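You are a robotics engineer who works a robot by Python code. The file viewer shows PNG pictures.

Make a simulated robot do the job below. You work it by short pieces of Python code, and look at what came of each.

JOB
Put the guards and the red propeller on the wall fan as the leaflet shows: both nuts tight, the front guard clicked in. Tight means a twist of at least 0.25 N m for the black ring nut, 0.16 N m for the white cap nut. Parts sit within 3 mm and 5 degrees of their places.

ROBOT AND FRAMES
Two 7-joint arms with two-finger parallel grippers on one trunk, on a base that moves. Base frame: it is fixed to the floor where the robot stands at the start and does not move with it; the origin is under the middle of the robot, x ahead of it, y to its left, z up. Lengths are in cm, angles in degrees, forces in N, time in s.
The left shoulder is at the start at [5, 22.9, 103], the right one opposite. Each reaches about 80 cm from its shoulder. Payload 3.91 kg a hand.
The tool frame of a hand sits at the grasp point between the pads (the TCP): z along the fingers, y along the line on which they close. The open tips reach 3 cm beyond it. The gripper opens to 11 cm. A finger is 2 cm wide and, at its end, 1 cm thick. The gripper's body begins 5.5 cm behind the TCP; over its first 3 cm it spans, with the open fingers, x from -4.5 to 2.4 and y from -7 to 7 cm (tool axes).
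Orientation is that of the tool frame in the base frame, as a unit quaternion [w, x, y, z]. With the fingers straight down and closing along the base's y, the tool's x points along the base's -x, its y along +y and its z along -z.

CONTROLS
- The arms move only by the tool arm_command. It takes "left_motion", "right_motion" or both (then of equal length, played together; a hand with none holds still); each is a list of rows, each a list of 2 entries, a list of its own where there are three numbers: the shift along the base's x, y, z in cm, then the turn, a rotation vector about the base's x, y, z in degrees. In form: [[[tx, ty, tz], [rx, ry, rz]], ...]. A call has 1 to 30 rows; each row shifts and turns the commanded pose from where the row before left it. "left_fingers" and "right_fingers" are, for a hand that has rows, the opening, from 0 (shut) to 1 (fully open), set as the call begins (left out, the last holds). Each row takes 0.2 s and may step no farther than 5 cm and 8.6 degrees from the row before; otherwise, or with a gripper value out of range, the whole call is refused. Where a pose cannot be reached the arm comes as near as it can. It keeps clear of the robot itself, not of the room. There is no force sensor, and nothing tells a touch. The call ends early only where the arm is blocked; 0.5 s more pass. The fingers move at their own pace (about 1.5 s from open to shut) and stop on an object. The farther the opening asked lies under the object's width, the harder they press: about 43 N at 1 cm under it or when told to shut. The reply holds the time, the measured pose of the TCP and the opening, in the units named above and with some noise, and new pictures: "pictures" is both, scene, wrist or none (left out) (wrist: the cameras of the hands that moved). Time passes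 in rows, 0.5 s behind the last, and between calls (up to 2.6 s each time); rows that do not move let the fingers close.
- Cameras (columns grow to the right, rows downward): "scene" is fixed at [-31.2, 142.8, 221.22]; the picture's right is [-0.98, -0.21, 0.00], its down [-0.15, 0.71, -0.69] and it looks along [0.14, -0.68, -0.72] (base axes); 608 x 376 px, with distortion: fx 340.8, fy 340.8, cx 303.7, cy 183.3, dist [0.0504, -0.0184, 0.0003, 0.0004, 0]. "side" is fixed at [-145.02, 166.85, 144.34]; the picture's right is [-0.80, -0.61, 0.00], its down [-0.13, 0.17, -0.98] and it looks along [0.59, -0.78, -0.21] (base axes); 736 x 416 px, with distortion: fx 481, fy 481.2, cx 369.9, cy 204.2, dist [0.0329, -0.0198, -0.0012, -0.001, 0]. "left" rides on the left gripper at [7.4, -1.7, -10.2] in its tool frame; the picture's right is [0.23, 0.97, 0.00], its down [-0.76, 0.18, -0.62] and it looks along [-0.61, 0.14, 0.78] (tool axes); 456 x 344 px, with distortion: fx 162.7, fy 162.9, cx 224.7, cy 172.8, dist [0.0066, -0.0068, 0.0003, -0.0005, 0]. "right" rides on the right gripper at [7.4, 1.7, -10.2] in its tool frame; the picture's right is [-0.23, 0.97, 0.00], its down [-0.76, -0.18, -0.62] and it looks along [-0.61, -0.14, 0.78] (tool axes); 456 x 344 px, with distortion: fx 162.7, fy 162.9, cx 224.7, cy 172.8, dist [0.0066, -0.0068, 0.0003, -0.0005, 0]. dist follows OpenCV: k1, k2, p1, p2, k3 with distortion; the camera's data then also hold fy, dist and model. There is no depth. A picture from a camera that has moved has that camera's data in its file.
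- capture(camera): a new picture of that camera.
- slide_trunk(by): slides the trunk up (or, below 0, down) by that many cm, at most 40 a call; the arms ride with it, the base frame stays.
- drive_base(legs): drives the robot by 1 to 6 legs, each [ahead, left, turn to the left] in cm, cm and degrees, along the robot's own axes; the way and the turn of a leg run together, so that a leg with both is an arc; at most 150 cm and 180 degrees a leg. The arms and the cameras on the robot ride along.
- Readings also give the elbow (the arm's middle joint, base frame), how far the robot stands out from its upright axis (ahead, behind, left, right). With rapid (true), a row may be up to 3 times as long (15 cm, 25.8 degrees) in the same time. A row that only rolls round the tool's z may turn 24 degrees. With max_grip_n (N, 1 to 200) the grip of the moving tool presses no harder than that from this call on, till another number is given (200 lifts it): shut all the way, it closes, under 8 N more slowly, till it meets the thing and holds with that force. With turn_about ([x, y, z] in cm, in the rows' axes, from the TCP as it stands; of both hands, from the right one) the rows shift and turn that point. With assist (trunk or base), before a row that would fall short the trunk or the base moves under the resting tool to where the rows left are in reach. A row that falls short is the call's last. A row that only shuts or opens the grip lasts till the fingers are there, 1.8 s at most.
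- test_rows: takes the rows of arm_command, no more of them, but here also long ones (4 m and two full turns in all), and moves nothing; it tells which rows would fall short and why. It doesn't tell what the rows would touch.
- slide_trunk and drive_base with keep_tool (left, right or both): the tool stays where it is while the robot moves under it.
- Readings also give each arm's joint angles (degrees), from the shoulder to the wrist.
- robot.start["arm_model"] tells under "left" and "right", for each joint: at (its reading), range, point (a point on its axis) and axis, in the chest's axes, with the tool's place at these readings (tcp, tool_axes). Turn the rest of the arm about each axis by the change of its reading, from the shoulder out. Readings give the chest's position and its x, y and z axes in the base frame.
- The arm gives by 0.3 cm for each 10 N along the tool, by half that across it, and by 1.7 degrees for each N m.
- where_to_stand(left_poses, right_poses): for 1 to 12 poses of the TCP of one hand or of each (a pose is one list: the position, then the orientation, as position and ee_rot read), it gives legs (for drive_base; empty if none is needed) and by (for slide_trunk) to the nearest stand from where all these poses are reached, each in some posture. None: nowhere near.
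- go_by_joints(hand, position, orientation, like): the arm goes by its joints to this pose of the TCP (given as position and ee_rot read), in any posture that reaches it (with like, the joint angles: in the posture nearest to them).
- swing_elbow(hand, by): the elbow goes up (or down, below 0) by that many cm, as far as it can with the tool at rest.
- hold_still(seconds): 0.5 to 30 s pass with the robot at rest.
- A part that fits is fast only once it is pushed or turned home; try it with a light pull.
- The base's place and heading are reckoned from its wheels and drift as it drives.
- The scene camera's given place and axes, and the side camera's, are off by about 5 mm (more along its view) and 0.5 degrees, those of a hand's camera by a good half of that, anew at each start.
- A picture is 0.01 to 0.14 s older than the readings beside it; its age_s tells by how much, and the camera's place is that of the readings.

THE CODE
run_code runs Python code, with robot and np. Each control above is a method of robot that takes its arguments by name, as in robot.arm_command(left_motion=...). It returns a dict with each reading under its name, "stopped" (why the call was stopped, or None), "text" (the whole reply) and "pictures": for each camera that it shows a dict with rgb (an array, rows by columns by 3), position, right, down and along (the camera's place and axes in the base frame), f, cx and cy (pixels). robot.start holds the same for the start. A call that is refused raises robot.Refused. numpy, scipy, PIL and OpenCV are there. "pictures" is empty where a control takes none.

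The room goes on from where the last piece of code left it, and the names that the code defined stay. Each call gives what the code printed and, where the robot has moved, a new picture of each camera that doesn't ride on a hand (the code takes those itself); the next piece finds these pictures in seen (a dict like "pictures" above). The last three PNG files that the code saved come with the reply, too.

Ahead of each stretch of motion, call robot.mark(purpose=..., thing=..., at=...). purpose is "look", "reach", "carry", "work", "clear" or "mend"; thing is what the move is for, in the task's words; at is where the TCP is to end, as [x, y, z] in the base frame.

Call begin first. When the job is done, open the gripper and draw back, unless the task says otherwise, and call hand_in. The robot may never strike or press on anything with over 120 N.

Request:
begin()

```text
The code runs in /workdir/runs/start0.
time_s: 0.0
left_position: [29.01, 29.74, 123.01]
left_ee_rot: [0.0, 0.0, 1.0, 0.0]
left_opening: 10.99
left_joint angles: [2.9, 140.7, 35.6, 88.7, -32.4, 115.2, -151.2]
left_elbow: [5.38, 41.65, 128.02]
right_position: [28.83, 2.16, 120.43]
right_ee_rot: [0.001, 0.001, 1.0, 0.0]
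right_opening: 11.0
right_joint angles: [135.0, 6.3, -73.2, 77.3, -46.3, 115.2, -91.7]
right_elbow: [26.64, -24.22, 125.39]
trunk travel left (down, up): [-25.0, 25.3]
robot x, y, heading: [0.07, 0.13, 0.1]
stands out: [34.0, 29.5, 49.0, 31.0]
chest position: [-0.15, 0.08, 102.94]
chest axes: [[1.0, 0.0, 0.0], [0.0, 1.0, 0.0], [0.0, 0.0, 1.0]]
at 0 s; pictures: scene, side
```

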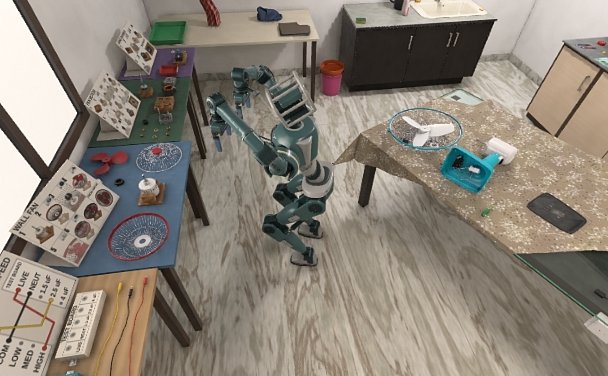

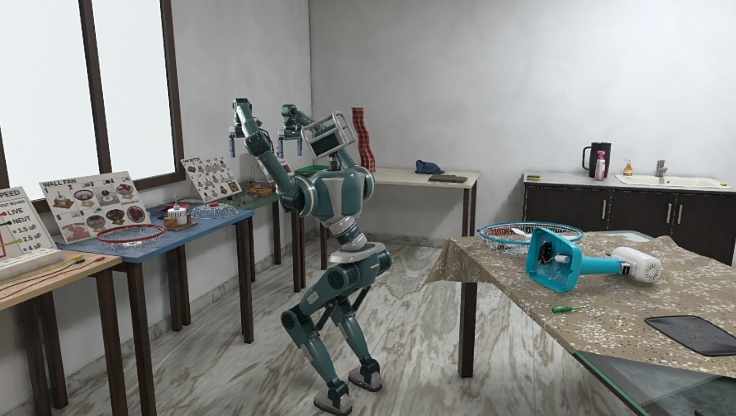

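```python
from PIL import Image
import cv2, json
print(robot.start.keys())
print(robot.start['arm_model'])
P=robot.start['pictures']
for k,v in P.items():
    print(k,{a:(b if a!='rgb' else b.shape) for a,b in v.items()})
def crop(img,box,s,name):
    im=Image.fromarray(img).crop(box)
    im=im.resize((int(im.width*s),int(im.height*s)),Image.LANCZOS)
    im.save(name)
crop(P['scene']['rgb'],(0,120,220,290),5,'a.png')
crop(P['side']['rgb'],(20,150,280,280),5,'b.png')
l=robot.capture(camera='left'); r=robot.capture(camera='right')
print(l['text']); print(l.keys())
Image.fromarray(np.hstack([l['pictures']['left']['rgb'],r['pictures']['right']['rgb']])).resize((1824,688),Image.LANCZOS).save('c.png')
```

```text
dict_keys(['stopped', 'text', 'time_s', 'left_position', 'left_ee_rot', 'left_opening', 'left_joint angles', 'left_elbow', 'right_position', 'right_ee_rot', 'right_opening', 'right_joint angles', 'right_elbow', 'trunk travel left (down, up)', 'robot x, y, heading', 'stands out', 'chest position', 'chest axes', 'pictures', 'arm_model'])
{'left': {'at': [2.9, 140.68, 35.57, 88.75, -32.42, 115.16, -151.16], 'range': [[-66.0, 170.0], [-23.0, 147.0], [-147.0, 147.0], [2.0, 144.0], [-164.0, 164.0], [-115.0, 115.0], [-172.0, 172.0]], 'point': [[5.0, 16.46, 0.0], [5.0, 22.9, 0.0], [4.64, 28.79, 7.19], [5.38, 41.64, 24.77], [12.87, 38.74, 30.39], [29.04, 29.85, 39.08], [29.05, 29.84, 33.58]], 'axis': [[0.0, -1.0, 0.0], [0.9987, 0.0, 0.0505], [0.0391, -0.6336, -0.7726], [0.6069, 0.6293, -0.4854], [-0.7927, 0.436, -0.426], [0.4821, 0.8761, -0.0005], [-0.0006, 0.0009, 1.0]], 'slides': [False, False, False, False, False, False, False], 'tcp': [29.06, 29.83, 20.08], 'tool_axes': [[-1.0, -0.0002, -0.0006], [-0.0002, 1.0, -0.0009], [0.0006, -0.0009, -1.0]]}, 'right': {'at': [135.01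, 6.26, -73.22, 77.34, -46.32, 115.16, -91.69], 'range': [[-66.0, 170.0], [-23.0, 147.0], [-147.0, 147.0], [2.0, 144.0], [-164.0, 164.0], [-115.0, 115.0], [-172.0, 172.0]], 'point': [[5.0, -16.46, 0.0], [5.0, -22.9, 0.0], [11.54, -23.91, 6.54], [26.52, -24.38, 22.35], [28.21, -16.32, 27.68], [28.76, 2.13, 36.36], [28.76, 2.13, 30.86]], 'axis': [[0.0, -1.0, 0.0], [0.7072, 0.0, -0.707], [0.7028, -0.1091, 0.703], [-0.6994, -0.287, 0.6546], [0.0268, 0.9047, 0.4253], [-0.9996, 0.0296, 0.0], [0.0, 0.0001, -1.0]], 'slides': [False, False, False, False, False, False, False], 'tcp': [28.76, 2.13, 17.36], 'tool_axes': [[-1.0, 0.0001, 0.0], [0.0001, 1.0, 0.0001], [0.0, 0.0001, -1.0]]}}
scene {'position': array([-31.2 , 142.8 , 221.22]), 'right': array([-0.9782, -0.2077,  0.    ]), 'down': array([-0.1498,  0.7056, -0.6926]), 'along': array([ 0.1439, -0.6775, -0.7213]), 'f': 340.8, 'cx': 303.7, 'cy': 183.3, 'fy': 340.8, 'dist': array([ 0.0504, -0.0184,  0.0003,  0.0004,  0.    ]), 'model': 'radial', 'age_s': 0.072, 'rgb': (376, 608, 3)}
right {'position': array([ 21.4 ,   3.68, 130.55]), 'right': array([ 2.269e-01,  9.739e-01, -3.000e-04]), 'down': array([ 0.7615, -0.1772,  0.6235]), 'along': array([ 0.6072, -0.1417, -0.7818]), 'f': 162.7, 'cx': 224.7, 'cy': 172.8, 'fy': 162.9, 'dist': array([ 0.0066, -0.0068,  0.0003, -0.0005,  0.    ]), 'model': 'radial', 'age_s': 0.078, 'rgb': (344, 456, 3)}
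left {'position': array([ 21.54,  28.35, 133.23]), 'right': array([-0.227 ,  0.9739, -0.0016]), 'down': array([0.761 , 0.1784, 0.6237]), 'along': array([ 0.6077,  0.1405, -0.7816]), 'f': 162.7, 'cx': 224.7, 'cy': 172.8, 'fy': 162.9, 'dist': array([ 0.0066, -0.0068,  0.0003, -0.0005,  0.    ]), 'model': 'radial', 'age_s': 0.074, 'rgb': (344, 456, 3)}
side {'position': array([-145.02,  166.85,  144.34]), 'right': array([-0.7956, -0.6058,  0.    ]), 'down': array([-0.1263,  0.1659, -0.978 ]), 'along': array([ 0.5925, -0.7782, -0.2085]), 'f': 481.0, 'cx': 369.9, 'cy': 204.2, 'fy': 481.2, 'dist': array([ 0.0329, -0.0198, -0.0012, -0.001 ,  0.    ]), 'model': 'radial', 'age_s': 0.068, 'rgb': (416, 736, 3)}
taken
dict_keys(['stopped', 'text', 'taken', 'pictures'])
at 0 s; pictures: a.png, b.png, c.png
```

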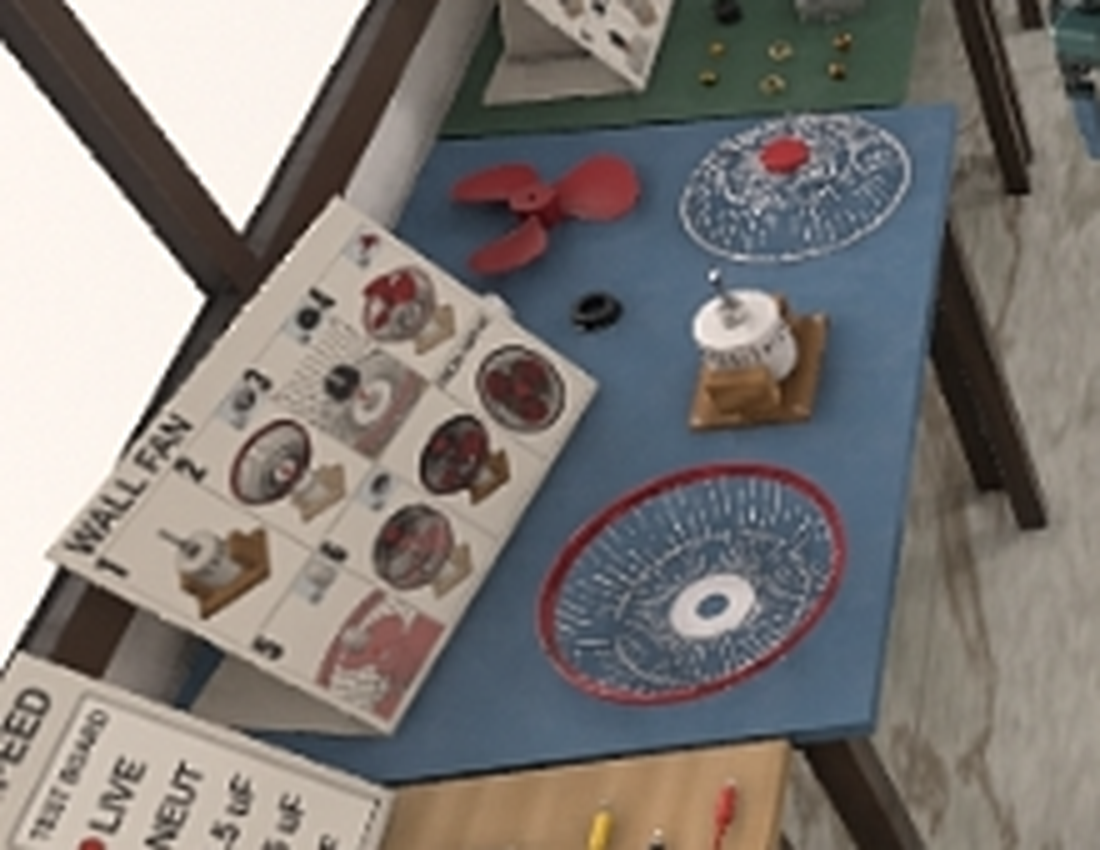

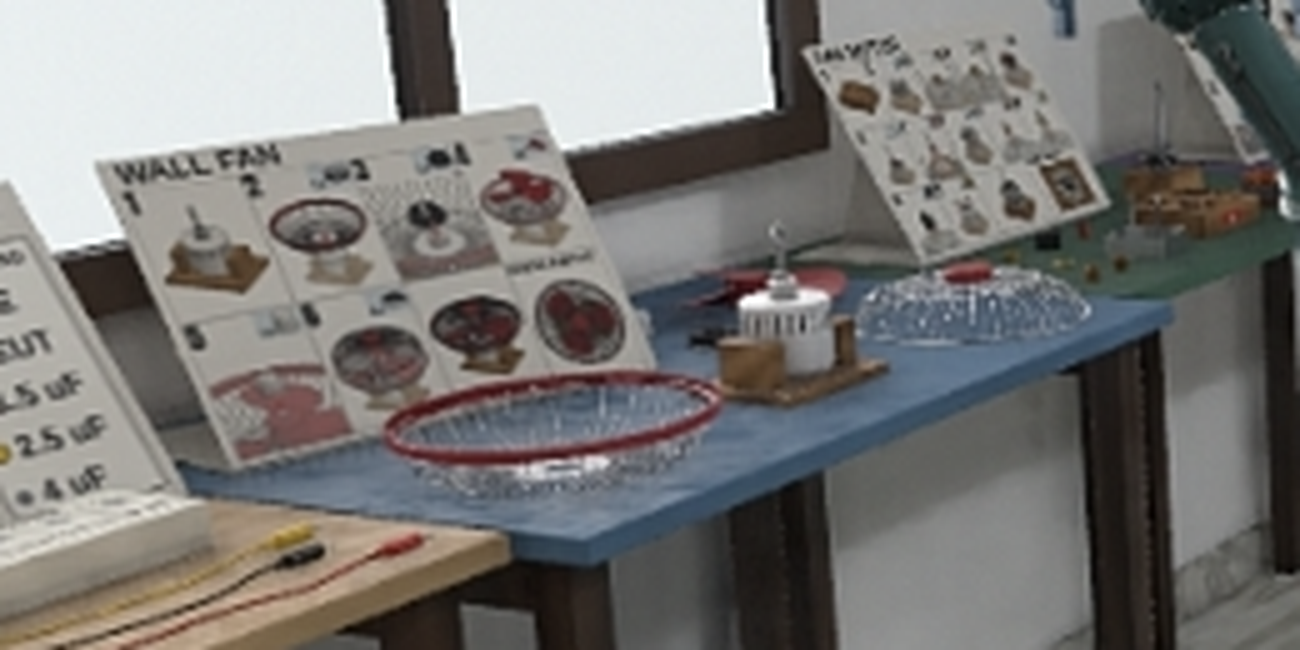

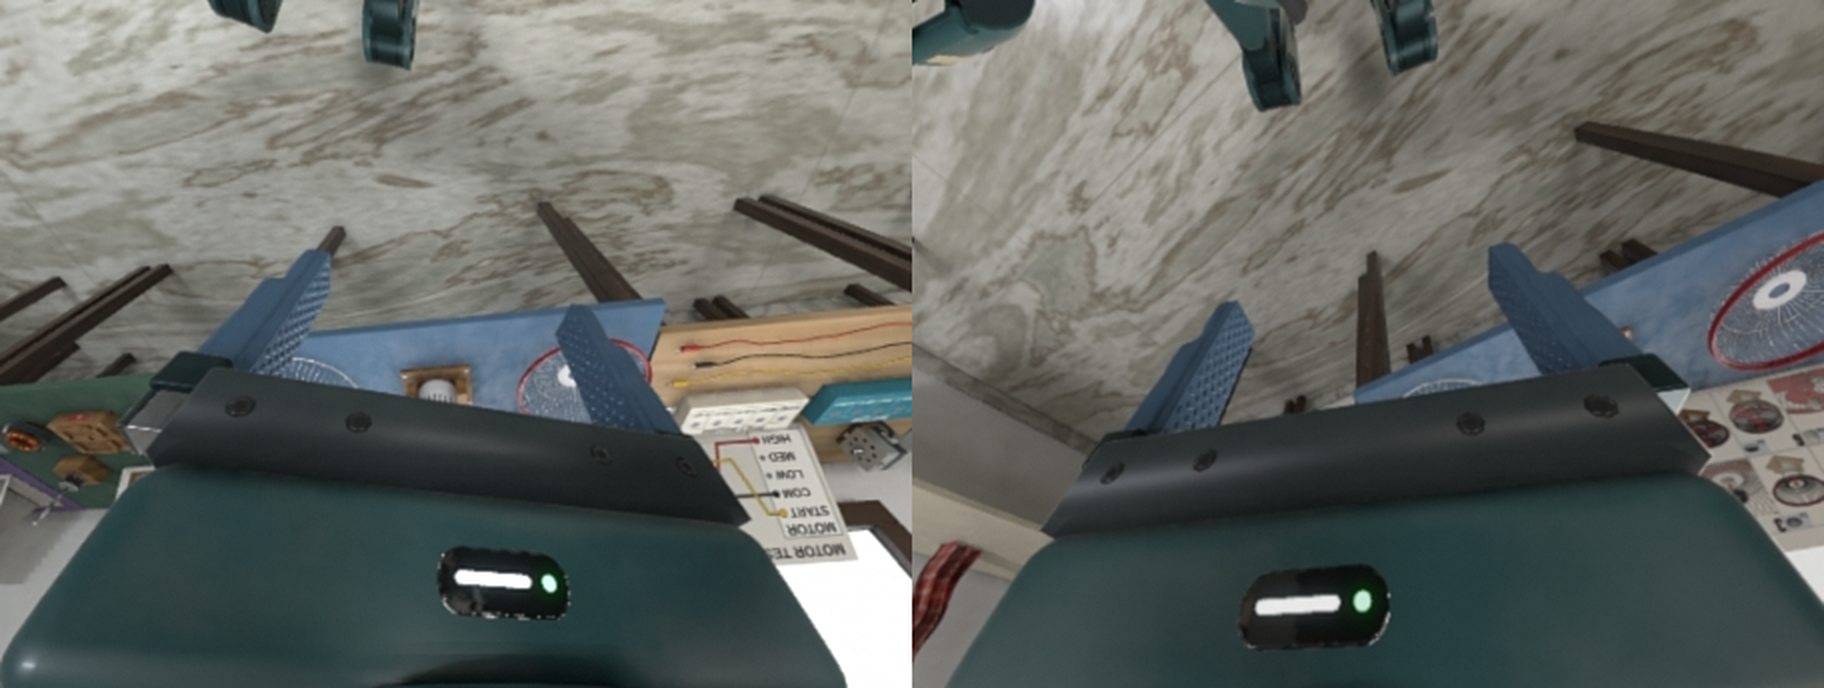

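```python
from scipy.spatial.transform import Rotation as Rot
from scipy.optimize import least_squares
from PIL import ImageDraw
def KD(c):
    return np.array([[c['f'],0,c['cx']],[0,c.get('fy',c['f']),c['cy']],[0,0,1.]]), np.array(c['dist'],float)
def Rc(c): return np.array([c['right'],c['down'],c['along']],float)
def proj(c,X):
    X=np.atleast_2d(np.array(X,float)); Y=(X-c['position'])@Rc(c).T
    x=Y[:,0]/Y[:,2]; y=Y[:,1]/Y[:,2]
    k1,k2,p1,p2,k3=c['dist']; r2=x*x+y*y
    f=1+k1*r2+k2*r2**2+k3*r2**3
    xd=x*f+2*p1*x*y+p2*(r2+2*x*x); yd=y*f+p1*(r2+2*y*y)+2*p2*x*y
    return np.stack([c['f']*xd+c['cx'],c.get('fy',c['f'])*yd+c['cy']],1)
def ray(c,uv):
    K,D=KD(c); p=cv2.undistortPointsIter(np.array(uv,float).reshape(-1,1,2),K,D,None,None,(3,50,1e-9)).reshape(-1,2)
    d=np.c_[p,np.ones(len(p))]@Rc(c); return d/np.linalg.norm(d,axis=1,keepdims=True)
def onz(c,uv,z):
    d=ray(c,uv); t=(z-c['position'][2])/d[:,2]; return c['position']+d*t[:,None]
def tri(obs):
    A=np.zeros((3,3)); b=np.zeros(3)
    for c,uv in obs:
        d=ray(c,uv)[0]; M=np.eye(3)-np.outer(d,d); A+=M; b+=M@c['position']
    X=np.linalg.solve(A,b)
    return X,[np.round(proj(c,X)[0]-uv,1) for c,uv in obs]
def avgcap(cam,n=8):
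    ims=[]
    for i in range(n):
        c=robot.capture(camera=cam)['pictures'][cam]; ims.append(c['rgb'].astype(float))
    c=dict(c); c['sd']=np.std(ims,0).mean(); c['rgb']=np.clip(np.mean(ims,0),0,255).astype(np.uint8); return c
def zoom(c,box,s,name=None,grid=10,pts=None,gamma=1.0):
    img=c['rgb'] if isinstance(c,dict) else c
    if gamma!=1: img=(255*(img/255.)**gamma).astype(np.uint8)
    im=Image.fromarray(img).crop(box); im=im.resize((int(im.width*s),int(im.height*s)),Image.BICUBIC)
    d=ImageDraw.Draw(im)
    if grid:
        for u in range((box[0]//grid+1)*grid,box[2],grid):
            x=(u-box[0]+.5)*s; d.line([x,0,x,6],fill='yellow'); d.text((x+1,6),str(u),fill='yellow')
        for v in range((box[1]//grid+1)*grid,box[3],grid):
            y=(v-box[1]+.5)*s; d.line([0,y,6,y],fill='yellow'); d.text((7,y-5),str(v),fill='yellow')
    if pts is not None:
        cols=['lime','cyan','yellow','magenta','orange','blue']
        for i,pp in enumerate(pts):
            for u,v in np.atleast_2d(pp):
                x=(u-box[0]+.5)*s;y=(v-box[1]+.5)*s; d.ellipse([x-1.2,y-1.2,x+1.2,y+1.2],fill=cols[i%6])
    if name: im.save(name)
    return im
S0=avgcap('scene'); D0=avgcap('side'); L0=avgcap('left'); R0=avgcap('right')
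print(S0['sd'],D0['sd'],L0['sd'],R0['sd'])
zoom(S0,(70,130,200,280),8,'a.png'); zoom(D0,(80,180,270,270),8,'b.png'); zoom(D0,(30,165,160,250),12,'c.png')
```

```text
0.6893293924498685 0.6907103891304507 3.3650622206152447 3.5337994704104463
at 0 s; pictures: a.png, b.png, c.png
```

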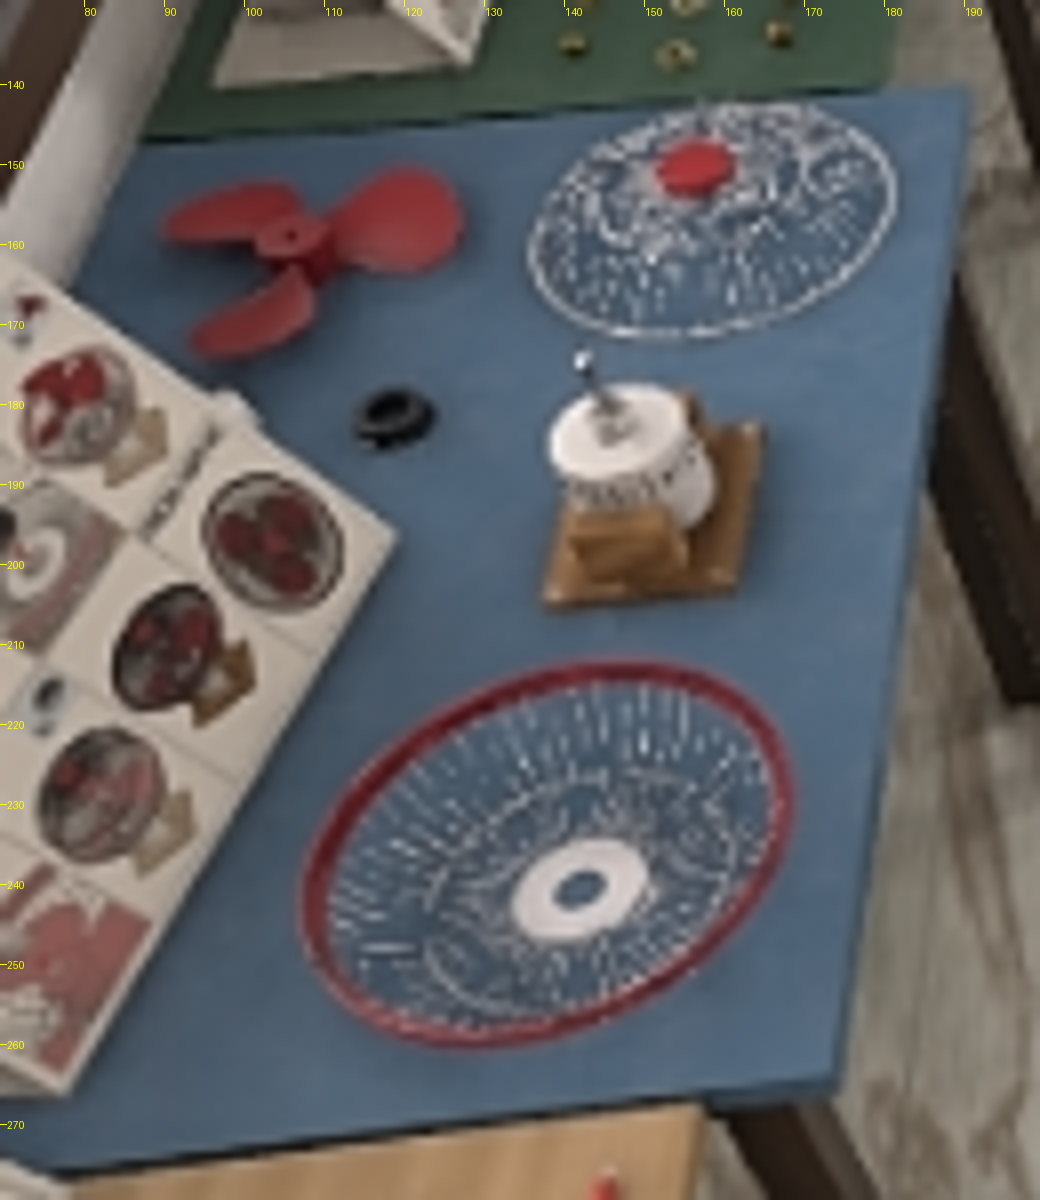

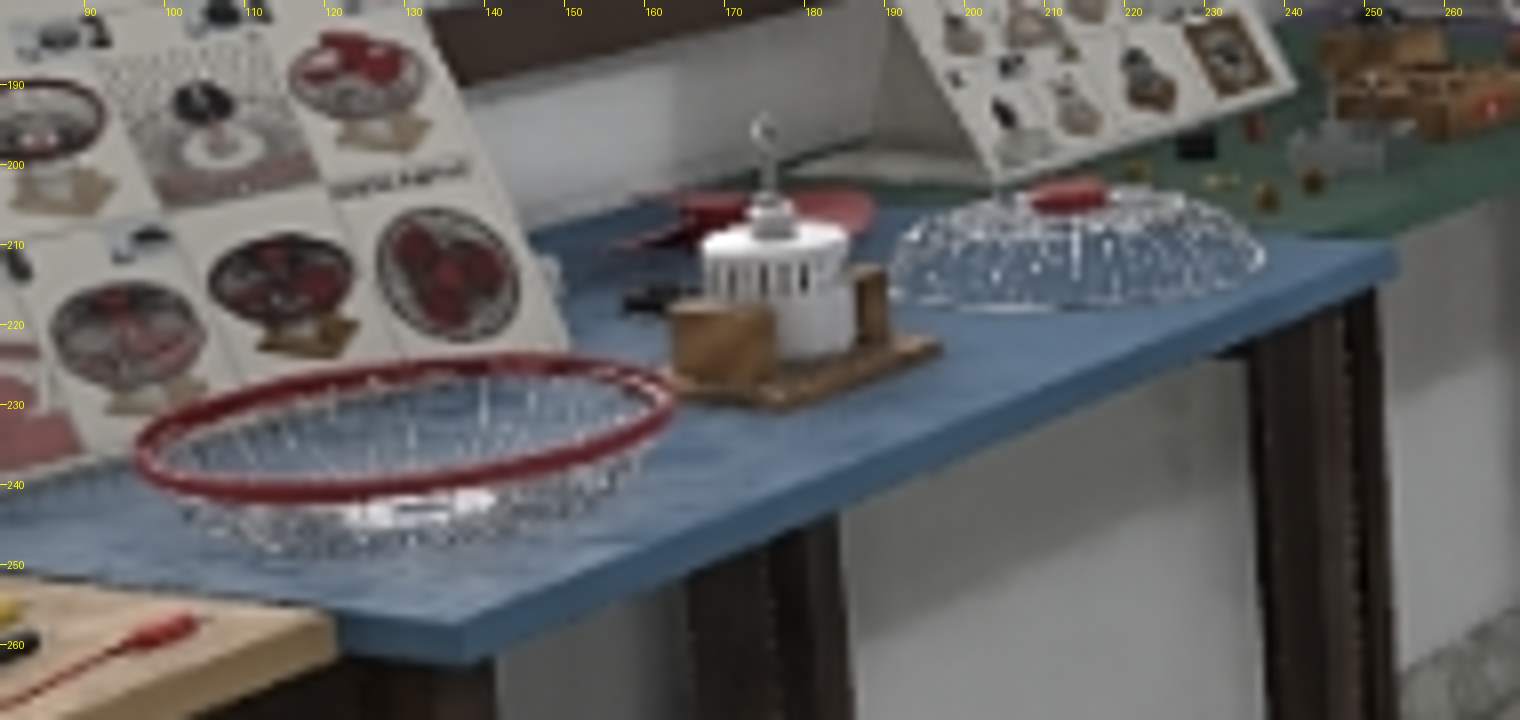

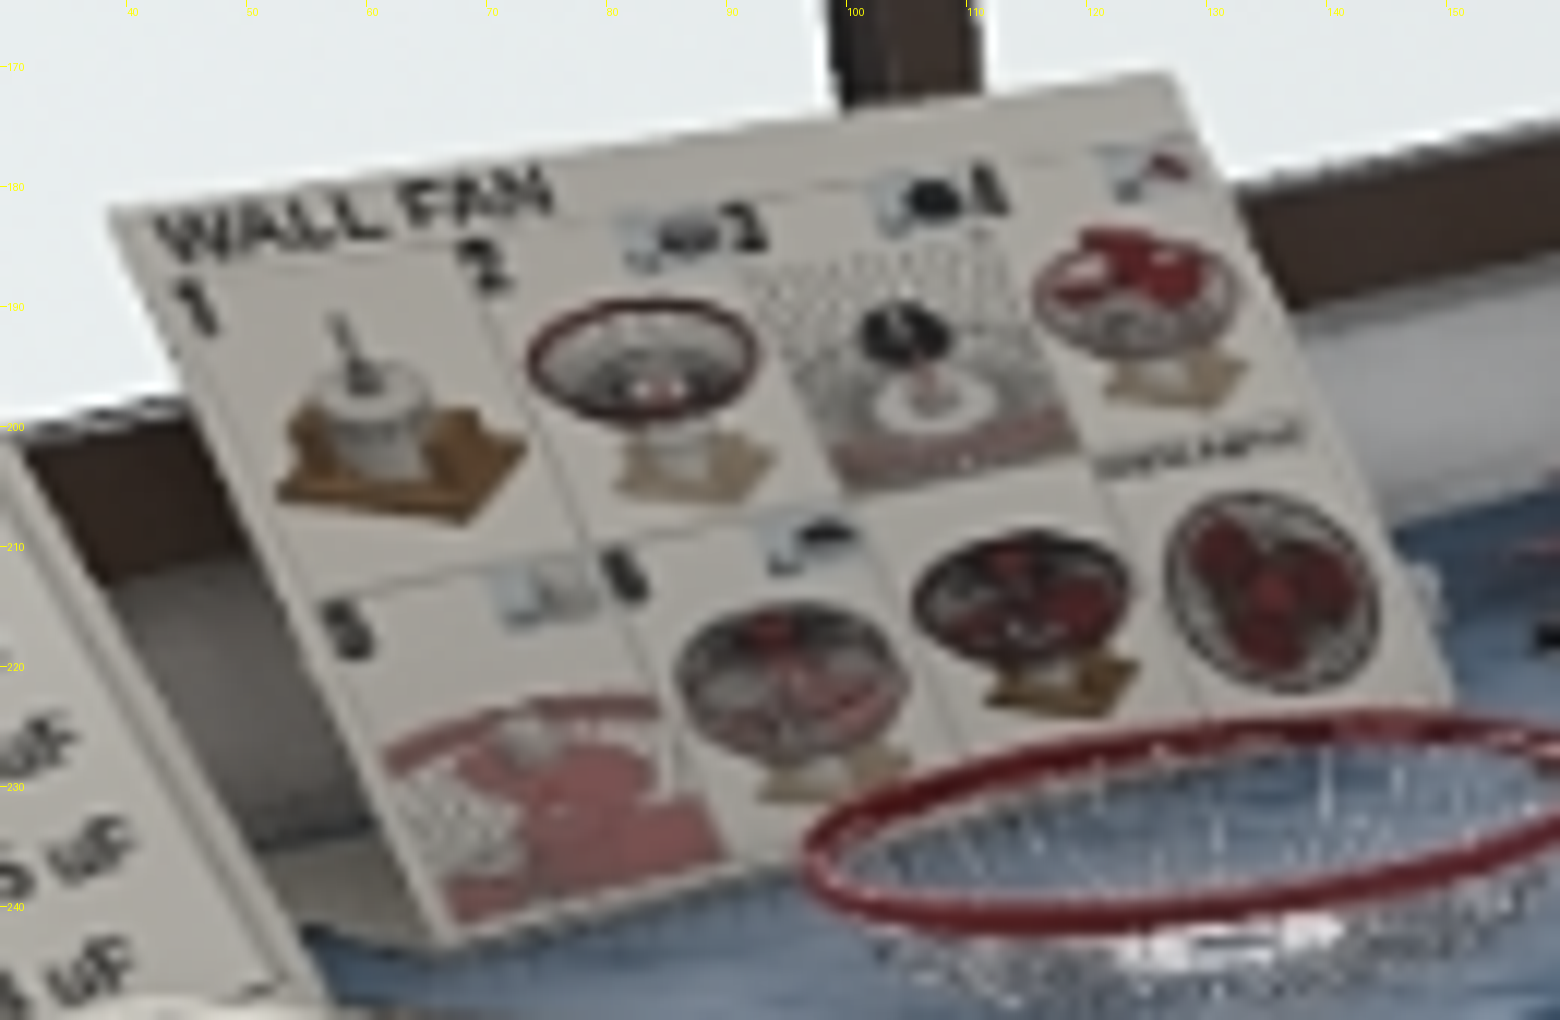

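```python
def s2(x,y): return (70+x/8-.5,130+y/8-.5)
def d2(x,y): return (80+x/8-.5,180+y/8-.5)
pts={'tabFL':(s2(838,1072),d2(466,622)),'tabFR':(s2(968,88),d2(1398,242)),
'shaft top':(s2(582,358),d2(764,122)),'boss top':(s2(610,405),d2(770,205)),
'motor top':(s2(622,430),d2(775,240)),
'badge':(s2(694,165),d2(1070,192)),'rearhub':(s2(580,888),d2(420,508)),
'ring':(s2(395,412),d2(660,295)),'prop':(s2(291,236),d2(712,205)),'cap':(s2(228,405),d2(548,268)),
'plateFL':(s2(735,585),d2(778,398)),'plateFR':(s2(767,425),d2(942,340)),
'leafBR':(s2(398,540),d2(575,360)),
}
for k,(a,b) in pts.items():
    X,e=tri([(S0,a),(D0,b)]); print(k,X.round(1),e)
X,e=tri([(S0,(0+340/5-.5,120+198/5-.5)),(D0,(30+1168/12-.5,165+72/12-.5))]);print('leafTR',X.round(1),e)
X,e=tri([(S0,(0+48/5-.5,120+553/5-.5)),(D0,(30+108/12-.5,165+207/12-.5))]);print('leafTL',X.round(1),e)
X,e=tri([(S0,(0+390/5-.5,120+735/5-.5)),(D0,(30+440/12-.5,165+948/12-.5))]);print('leafBL',X.round(1),e)
zoom(L0,(120,140,350,230),7,'a.png'); zoom(R0,(320,80,456,270),6,'b.png')
```

```text
tabFL [44.  74.3 82.1] [array([-0., -0.]), array([ 0., -0.])]
tabFR [ 75.  -10.2  82.3] [array([ 0.4, -0.5]), array([-0.6,  0.4])]
shaft top [74.4 38.3 98.8] [array([ 0.3, -0.4]), array([-0.5,  0.2])]
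boss top [75.  37.7 93.5] [array([-0.1,  0.1]), array([ 0.1, -0.1])]
motor top [74.9 37.7 91.3] [array([ 0., -0.]), array([0., 0.])]
badge [86.6  8.7 87.9] [array([ 0.3, -0.3]), array([-0.4,  0.2])]
rearhub [64.8 66.  82.4] [array([-0.,  0.]), array([ 0.1, -0. ])]
ring [97.3 33.1 83.6] [array([ 0., -0.]), array([0., 0.])]
prop [113.   20.   85.5] [array([ 0.1, -0.1]), array([-0.,  0.])]
cap [108.1  35.1  84.2] [array([ 0.3, -0.3]), array([-0.4,  0.2])]
plateFL [66.7 43.  83.6] [array([-0.2,  0.2]), array([ 0.3, -0.1])]
plateFR [71.8 28.8 83.5] [array([ 0.1, -0.2]), array([-0.1,  0.1])]
leafBR [91.9 42.3 81.8] [array([ 0.2, -0.2]), array([-0.3,  0.1])]
leafTR [105.5  45.1 109. ] [array([ 0.1, -0.1]), array([-0.1,  0.1])]
leafTL [ 99.3  86.6 109.2] [array([-0.1,  0.1]), array([ 0.2, -0. ])]
leafBL [84.9 84.5 83. ] [array([ 0.1, -0.1]), array([-0.1,  0. ])]
at 0 s; pictures: a.png, b.png
```

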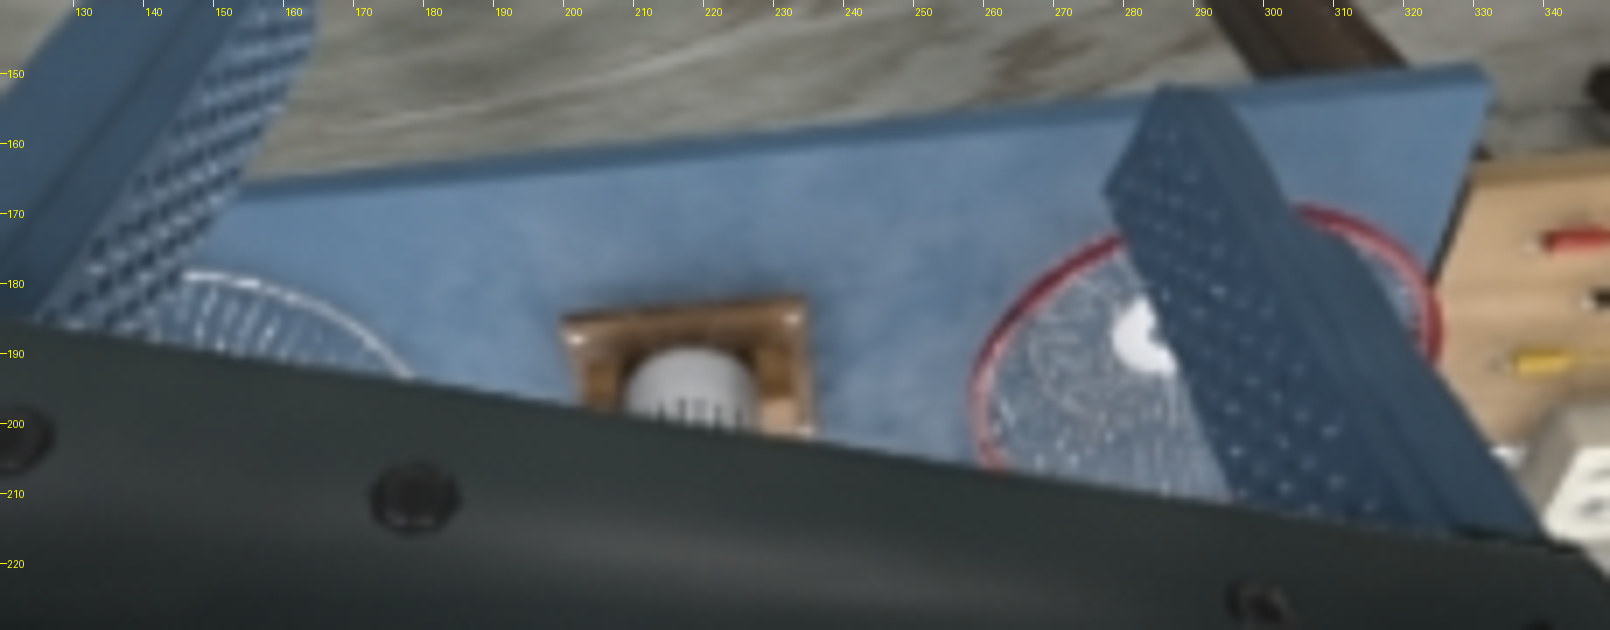

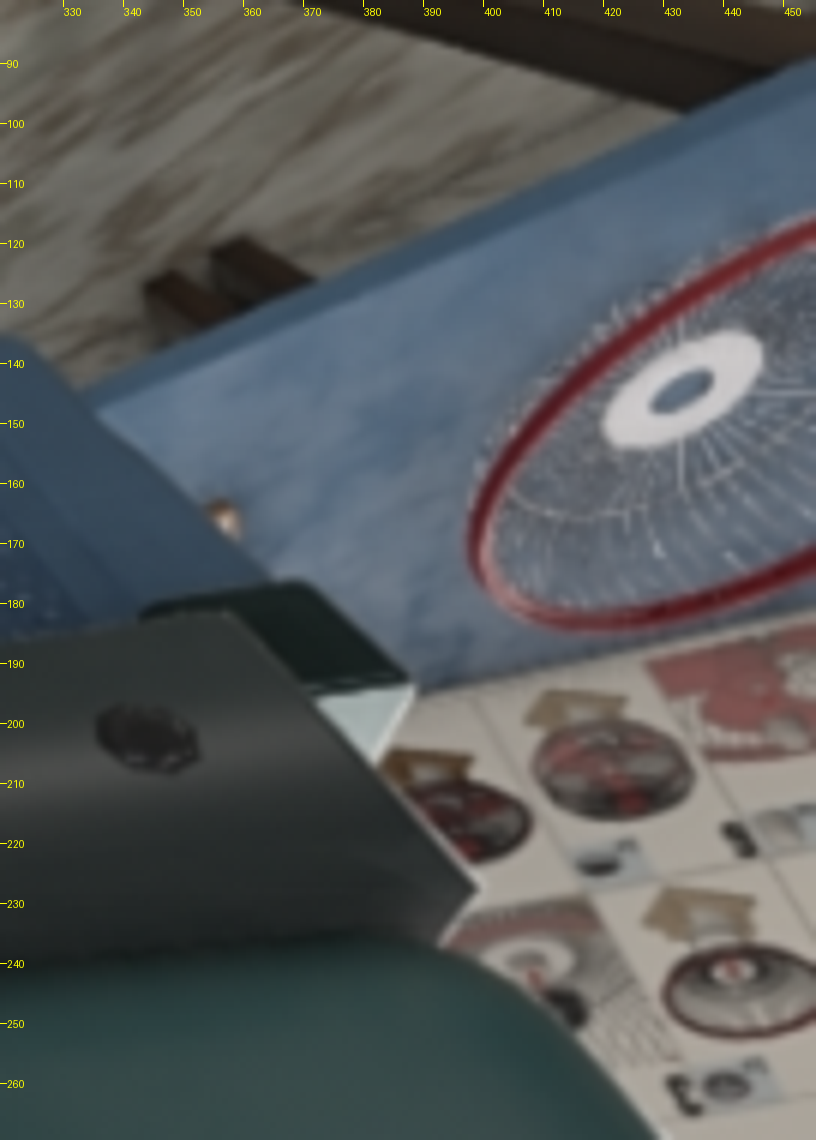

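```python
lines=[]
for x in (0,10,20,30):
    lines.append(proj(D0,[[x,0,z] for z in range(0,130,2)]))
zoom(D0,(220,90,420,416),4,'a.png',grid=20,pts=lines)
lines=[]
for x in (0,10,20,30):
    lines.append(proj(S0,[[x,y,82] for y in range(-30,31,2)]))
zoom(S0,(190,50,350,280),5,'b.png',grid=20,pts=lines)
```

```text
at 0 s; pictures: a.png, b.png
```

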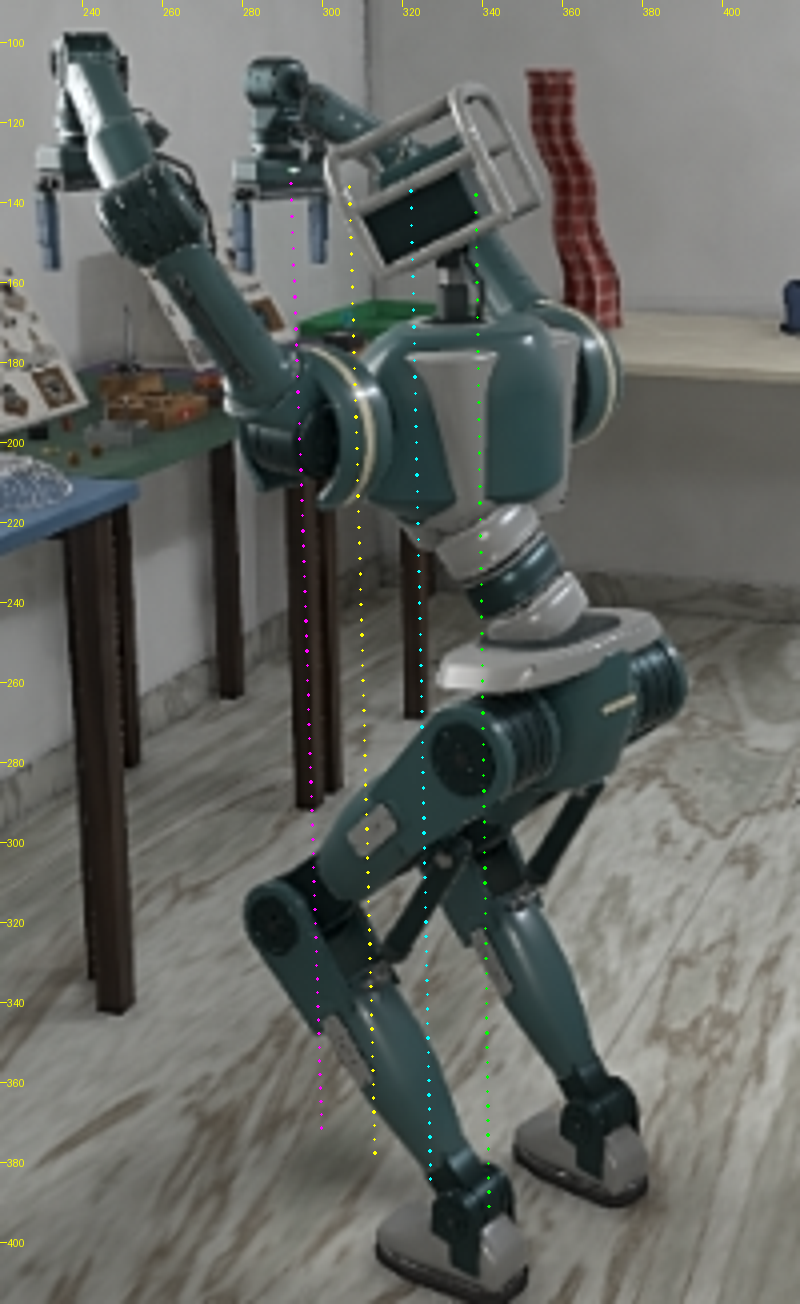

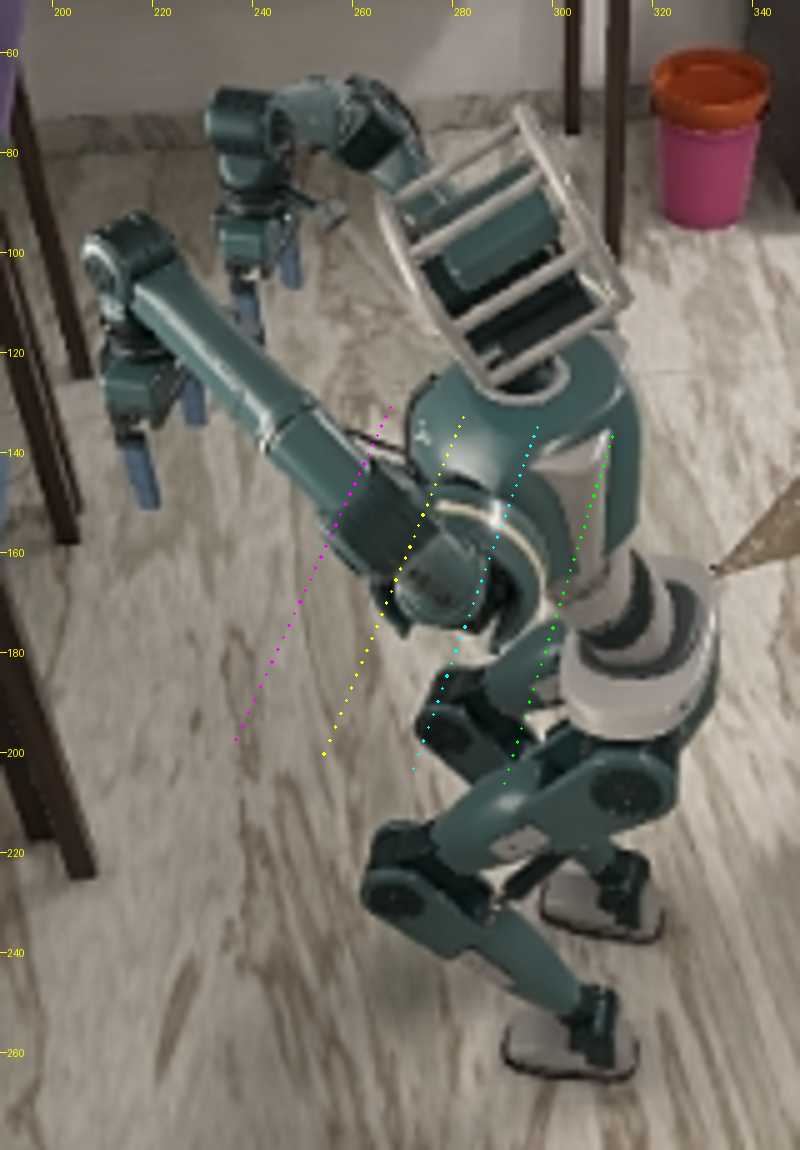

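```python
AM=robot.start['arm_model']
def fk(hand,q):
    m=AM[hand]; R=np.eye(3); t=np.zeros(3); pts=[]
    for i in range(7):
        p=np.array(m['point'][i]); a=np.array(m['axis'][i]); a=a/np.linalg.norm(a)
        pts.append(R@p+t)
        Ri=Rot.from_rotvec(a*np.radians(q[i]-m['at'][i])).as_matrix()
        t=t+R@(p-Ri@p); R=R@Ri
    return R@np.array(m['tcp'])+t, R@np.array(m['tool_axes']).T, np.array(pts)
TH=20.1
def uv2(u,v,z):
    c,s=np.cos(np.radians(TH)),np.sin(np.radians(TH)); return np.array([u*c-v*s,u*s+v*c,z])
def touv(X):
    X=np.array(X,float); c,s=np.cos(np.radians(TH)),np.sin(np.radians(TH)); return np.stack([X[...,0]*c+X[...,1]*s,-X[...,0]*s+X[...,1]*c,X[...,2]],-1)
RD=np.diag([-1.,1,-1])
def Rz(a): return Rot.from_euler('z',a,degrees=True).as_matrix()
def Rdown(yaw): return Rz(yaw)@RD   # yaw in base frame
def quat(R): x,y,z,w=Rot.from_matrix(R).as_quat(); return [float(w),float(x),float(y),float(z)]
def Rq(q): return Rot.from_quat([q[1],q[2],q[3],q[0]]).as_matrix()
def pose(p,R): return [float(a) for a in p]+quat(R)
def ik(hand,p,R,q0):
    rg=np.array(AM[hand]['range'])
    def f(q):
        t,Rr,_=fk(hand,q); return np.r_[t-p,20*Rot.from_matrix(Rr@R.T).as_rotvec(),0.0005*(q-q0)]
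    s=least_squares(f,np.clip(q0,rg[:,0]+.01,rg[:,1]-.01),bounds=(rg[:,0],rg[:,1])); return s.x,np.linalg.norm(s.fun[:6])
for k,(a,b) in pts.items():
    X,e=tri([(S0,a),(D0,b)]); print(k,touv(X).round(1))
Rp=[pose(uv2(*p),Rdown(TH)) for p in [(83.5,26.5,89),(83.3,-3.4,110),(102.8,-2.4,85),(113,-20,87),(113.6,-4.2,86),(84.3,-21.6,90),(83.3,9.6,94),(83.3,9.6,112)]]
Lp=[pose(uv2(*p),Rdown(TH)) for p in [(83.5,53,89),(83.3,22.6,110),(83.3,22.6,98)]]
print(robot.where_to_stand(left_poses=Lp,right_poses=Rp)['text'])
# rim fits
rim_s=[s2(*p) for p in [(310,900),(340,820),(420,740),(520,682),(620,665),(720,682),(775,745),(785,820),(745,910),(660,985),(560,1030),(470,1042),(380,1022),(325,965)]]
rim_d=[d2(*p) for p in [(140,455),(200,412),(350,378),(520,360),(630,368),(675,398),(620,438),(480,472),(320,490),(200,485)]]
def fitcirc(obs,x0):
    def f(x):
        r=[]
        for c,uv in obs:
            P=onz(c,uv,x[2]); d=ray(c,uv)
            e=np.hypot(P[:,0]-x[0],P[:,1]-x[1])-x[3]
            n=np.c_[P[:,0]-x[0],P[:,1]-x[1]]; n/=np.linalg.norm(n,axis=1,keepdims=True)
            g=np.sqrt(1+(np.sum(n*d[:,:2],1)/d[:,2])**2)
            r+=list(e/g)
        return r
    s=least_squares(f,x0); return s.x,np.std(s.fun)
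x,e=fitcirc([(S0,rim_s),(D0,rim_d)],[65,66,87,13]); print('rear rim',x.round(2),e)
fr_s=[s2(*p) for p in [(532,258),(560,190),(640,130),(770,102),(860,130),(895,190),(860,270),(780,318),(670,334),(570,315)]]
fr_d=[d2(*p) for p in [(900,295),(980,306),(1080,304),(1180,293),(1262,262)]]
x,e=fitcirc([(S0,fr_s),(D0,fr_d)],[86,9,82,13]); print('front rim',x.round(2),e)
```

```text
tabFL [66.8 54.6 82.1]
tabFR [ 66.9 -35.4  82.3]
shaft top [83.  10.4 98.8]
boss top [83.4  9.6 93.5]
motor top [83.3  9.6 91.3]
badge [ 84.3 -21.6  87.9]
rearhub [83.5 39.7 82.4]
ring [102.7  -2.3  83.6]
prop [113.  -20.1  85.5]
cap [113.6  -4.2  84.2]
plateFL [77.5 17.5 83.6]
plateFR [77.3  2.4 83.5]
leafBR [100.8   8.2  81.8]
legs: [[45.0, 22.5, 0.0], [0.0, 0.0, 30.0]]
by: 0.0
rear rim [64.37 66.08 87.46 13.19] 0.14538645841484138
front rim [86.34  8.98 82.88 13.11] 0.17688926927646048
at 0 s; pictures: scene, side
```

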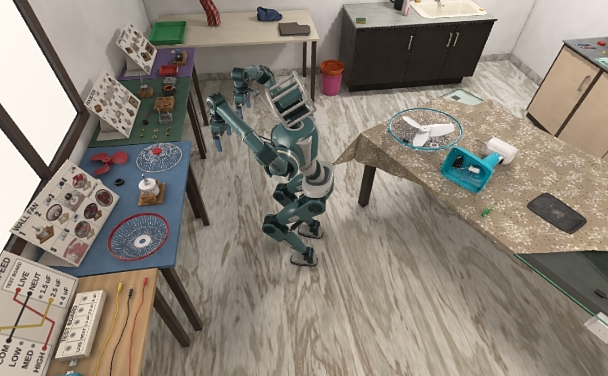

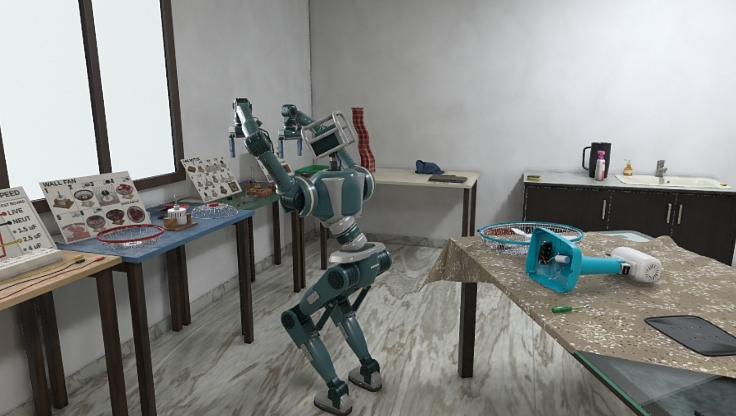

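```python
rng=np.random.default_rng(0)
def arm_sols(hand,p,R,n=12):
    rg=np.array(AM[hand]['range']); out=[]
    for i in range(n):
        q0=rg[:,0]+(rg[:,1]-rg[:,0])*rng.uniform(.1,.9,7)
        q,e=ik(hand,p,R,q0)
        if e<0.1: out.append((np.min(np.minimum(q-rg[:,0],rg[:,1]-q)[:6]),q))
    out.sort(key=lambda a:-a[0]); return out
for hand in ('left','right'):
    t,R,J=fk(hand,AM[hand]['at']); print(np.linalg.norm(J[5]-J[1]))
    q=np.array(AM[hand]['at']); 
    for e in (2,10,20,30,40):
        q[3]=e; t,R,J=fk(hand,q); print(e,np.linalg.norm(J[5]-J[1]).round(1),end='; ')
def tochest(st,p):
    u,v,h,z=st; return Rz(-(h-TH))@(np.array(p)-np.array([u,v,z]))
tg={'right':[(83.5,26.5,89),(83.3,-3.4,110),(102.8,-2.4,85),(113,-20,87),(113.6,-4.2,86),(113.6,-4.2,96),(84.3,-21.6,90),(83.3,9.6,94),(83.3,9.6,112)],'left':[(83.5,53,89),(83.3,22.6,110),(83.3,22.6,98)]}
for st in [(52,8,20.1,110),(51,7,26,110),(50,6,30,108)]:
    print('\n',st)
    for hand in tg:
        for p in tg[hand]:
            pc=tochest(st,p); sh=np.array([5,22.9 if hand=='left' else -22.9,0])
            so=arm_sols(hand,pc,Rdown(TH-st[2]),6)
            print(hand,p,pc.round(0),np.linalg.norm(pc+[0,0,19]-sh).round(1),(round(so[0][0]),so[0][1].round(0)) if so else None)
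```

```text
46.40550075152729
2 61.1; 10 61.1; 20 60.8; 30 60.0; 40 58.7; 50.13071014857061
2 61.1; 10 61.1; 20 60.8; 30 60.0; 40 58.7; 
 (52, 8, 20.1, 110)
right (83.5, 26.5, 89) [ 32.  18. -21.] 49.2 (0, array([ 113.,  -23., -113.,   80.,  118.,  -65.,   93.]))
right (83.3, -3.4, 110) [ 31. -11.   0.] 34.4 (21, array([129.,  38., -93., 119., -53.,  94., -99.]))
right (102.8, -2.4, 85) [ 51. -10. -25.] 47.9 (9, array([  62.,   21.,  -59.,   84.,   61., -106.,   52.]))
right (113, -20, 87) [ 61. -28. -23.] 56.4 (32, array([  89.,   31.,  -97.,   53.,  -86.,   83., -158.]))
right (113.6, -4.2, 86) [ 62. -12. -24.] 57.8 None
right (113.6, -4.2, 96) [ 62. -12. -14.] 57.8 (19, array([ 94.,  12., -87.,  45.,  90., -96.,  34.]))
right (84.3, -21.6, 90) [ 32. -30. -20.] 28.1 (11, array([ 74.,  78., -75., 133.,  87., -92.,  54.]))
right (83.3, 9.6, 94) [ 31.   2. -16.] 36.1 (29, array([ 109.,   12., -101.,  115.,  104.,  -76.,   99.]))
right (83.3, 9.6, 112) [31.  2.  2.] 41.6 (24, array([ 146.,   11., -109.,  102.,  -36.,   79., -104.]))
left (83.5, 53, 89) [ 32.  45. -21.] 34.6 (25, array([ 76.,  98., -81., 119.,  89., -85.,  21.]))
left (83.3, 22.6, 110) [31. 15.  0.] 33.5 (6, array([-27., 141.,  59., 121., 137., -82.,  65.]))
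left (83.3, 22.6, 98) [ 31.  15. -12.] 28.5 (12, array([108.,  47., -93., 132., 106., -89.,  84.]))

 (51, 7, 26, 110)
right (83.5, 26.5, 89) [ 34.  16. -21.] 48.8 (9, array([ 96., -14., -99.,  82., -83.,  81., -80.]))
right (83.3, -3.4, 110) [ 31. -14.   0.] 33.5 (0, array([ -19.,  147.,   51.,  121.,  -37.,   76., -114.]))
right (102.8, -2.4, 85) [ 51. -15. -25.] 46.7 (32, array([ 86.,  33., -95.,  88.,  87., -83.,  61.]))
right (113, -20, 87) [ 59. -33. -23.] 55.0 (24, array([ 79.,  39., -76.,  59.,  79., -91.,  25.]))
right (113.6, -4.2, 86) [ 61. -18. -24.] 56.6 (35, array([  91.,   20., -103.,   52.,  -81.,   80., -142.]))
right (113.6, -4.2, 96) [ 61. -18. -14.] 56.6 (23, array([ 98.,  20., -96.,  52.,  98., -92.,  38.]))
right (84.3, -21.6, 90) [ 30. -32. -20.] 26.8 (8, array([ 27.,  80., -26., 136.,  85., -97.,  56.]))
right (83.3, 9.6, 94) [ 32.  -1. -16.] 35.4 (27, array([ 109.,   17., -102.,  117.,  -76.,   77.,  -78.]))
right (83.3, 9.6, 112) [32. -1.  2.] 41.0 (24, array([130.,  18., -92., 103., 129., -91.,  91.]))
left (83.5, 53, 89) [ 37.  42. -21.] 37.6 (28, array([  79.,   86.,  -82.,  112.,  -92.,   87., -160.]))
left (83.3, 22.6, 110) [34. 12.  0.] 36.1 (0, array([100.,  34., -63., 115., -67., 115., -98.]))
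left (83.3, 22.6, 98) [ 34.  12. -12.] 31.5 (18, array([100.,  41., -86., 126., 102., -94.,  79.]))

 (50, 6, 30, 108)
right (83.5, 26.5, 89) [ 37.  14. -19.] 48.9 (2, array([ 126.,  -21., -126.,   81.,  -40.,   56.,  -95.]))
right (83.3, -3.4, 110) [ 31. -15.   2.] 34.5 (19, array([135.,  44., -97., 119., -50.,  96., -95.]))
right (102.8, -2.4, 85) [ 51. -17. -23.] 46.1 (29, array([ 86.,  37., -92.,  90.,  87., -86.,  63.]))
right (113, -20, 87) [ 58. -36. -21.] 54.3 (7, array([ 88., -16.,  90.,  62.,  92.,  89., 144.]))
right (113.6, -4.2, 86) [ 61. -21. -22.] 56.0 (18, array([ 77.,  23., -68.,  55.,  70., -97.,  38.]))
right (113.6, -4.2, 96) [ 61. -21. -12.] 56.4 (19, array([ 97.,  24., -91.,  53.,  94., -96.,  39.]))
right (84.3, -21.6, 90) [ 29. -33. -18.] 26.1 (7, array([ 85.,  89., -83., 137.,  92., -92.,  57.]))
right (83.3, 9.6, 94) [ 33.  -2. -14.] 35.5 (28, array([ 110.,   20., -100.,  116.,  -74.,   79.,  -77.]))
right (83.3, 9.6, 112) [33. -2.  4.] 42.0 (0, array([ 107.,   15.,  -64.,  101.,  114., -115.,  105.]))
left (83.5, 53, 89) [ 41.  41. -19.] 40.2 (22, array([ 77.,  77., -75., 105.,  88., -93.,  18.]))
left (83.3, 22.6, 110) [36. 11.  2.] 39.1 (22, array([ 133.,   34., -101.,  108.,  128.,  -93.,   62.]))
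left (83.3, 22.6, 98) [ 36.  11. -10.] 34.2 (20, array([ 139.,   28., -127.,  119.,  -54.,   65., -121.]))
at 0 s; pictures: none, as the robot has not moved
```

```python
for nm,uv in [('chest',(271,136)),('chest2',(272,145)),('head',(266,90))]:
    d=ray(S0,uv)[0]
    for y in (0,5,10):
        t=(y-S0['position'][1])/d[1]; print(nm,(S0['position']+t*d).round(1))
for nm,uv in [('chest',(311,180)),('belly',(318,218)),('waist',(329,228)),('hip',(329,258)),('knee',(281,318))]:
    d=ray(D0,uv)[0]
    for y in (0,10,18):
        t=(y-D0['position'][1])/d[1]; print(nm,(D0['position']+t*d).round(1))
print(uv2(50.5,7,0))
```

```text
chest [ 17.7   0.  103. ]
chest [ 15.9   5.  107.2]
chest [ 14.2  10.  111.3]
chest2 [17.5  0.  96.6]
chest2 [ 15.8   5.  101. ]
chest2 [ 14.1  10.  105.3]
head [ 18.1   0.  131.5]
head [ 16.4   5.  134.6]
head [ 14.7  10.  137.7]
chest [ 18.   0. 107.]
chest [  8.2  10.  109.3]
chest [  0.4  18.  111. ]
belly [13.9  0.  88.6]
belly [ 4.4 10.  91.9]
belly [-3.2 18.  94.6]
waist [ 6.8  0.  84.7]
waist [-2.3 10.  88.3]
waist [-9.6 18.  91.1]
hip [ 7.2  0.  69.5]
hip [-1.9 10.  74. ]
hip [-9.2 18.  77.5]
knee [43.6  0.  27.5]
knee [32.3 10.  34.5]
knee [23.3 18.  40.1]
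[45.01864187 23.92847434  0.        ]
at 0 s; pictures: none, as the robot has not moved
```

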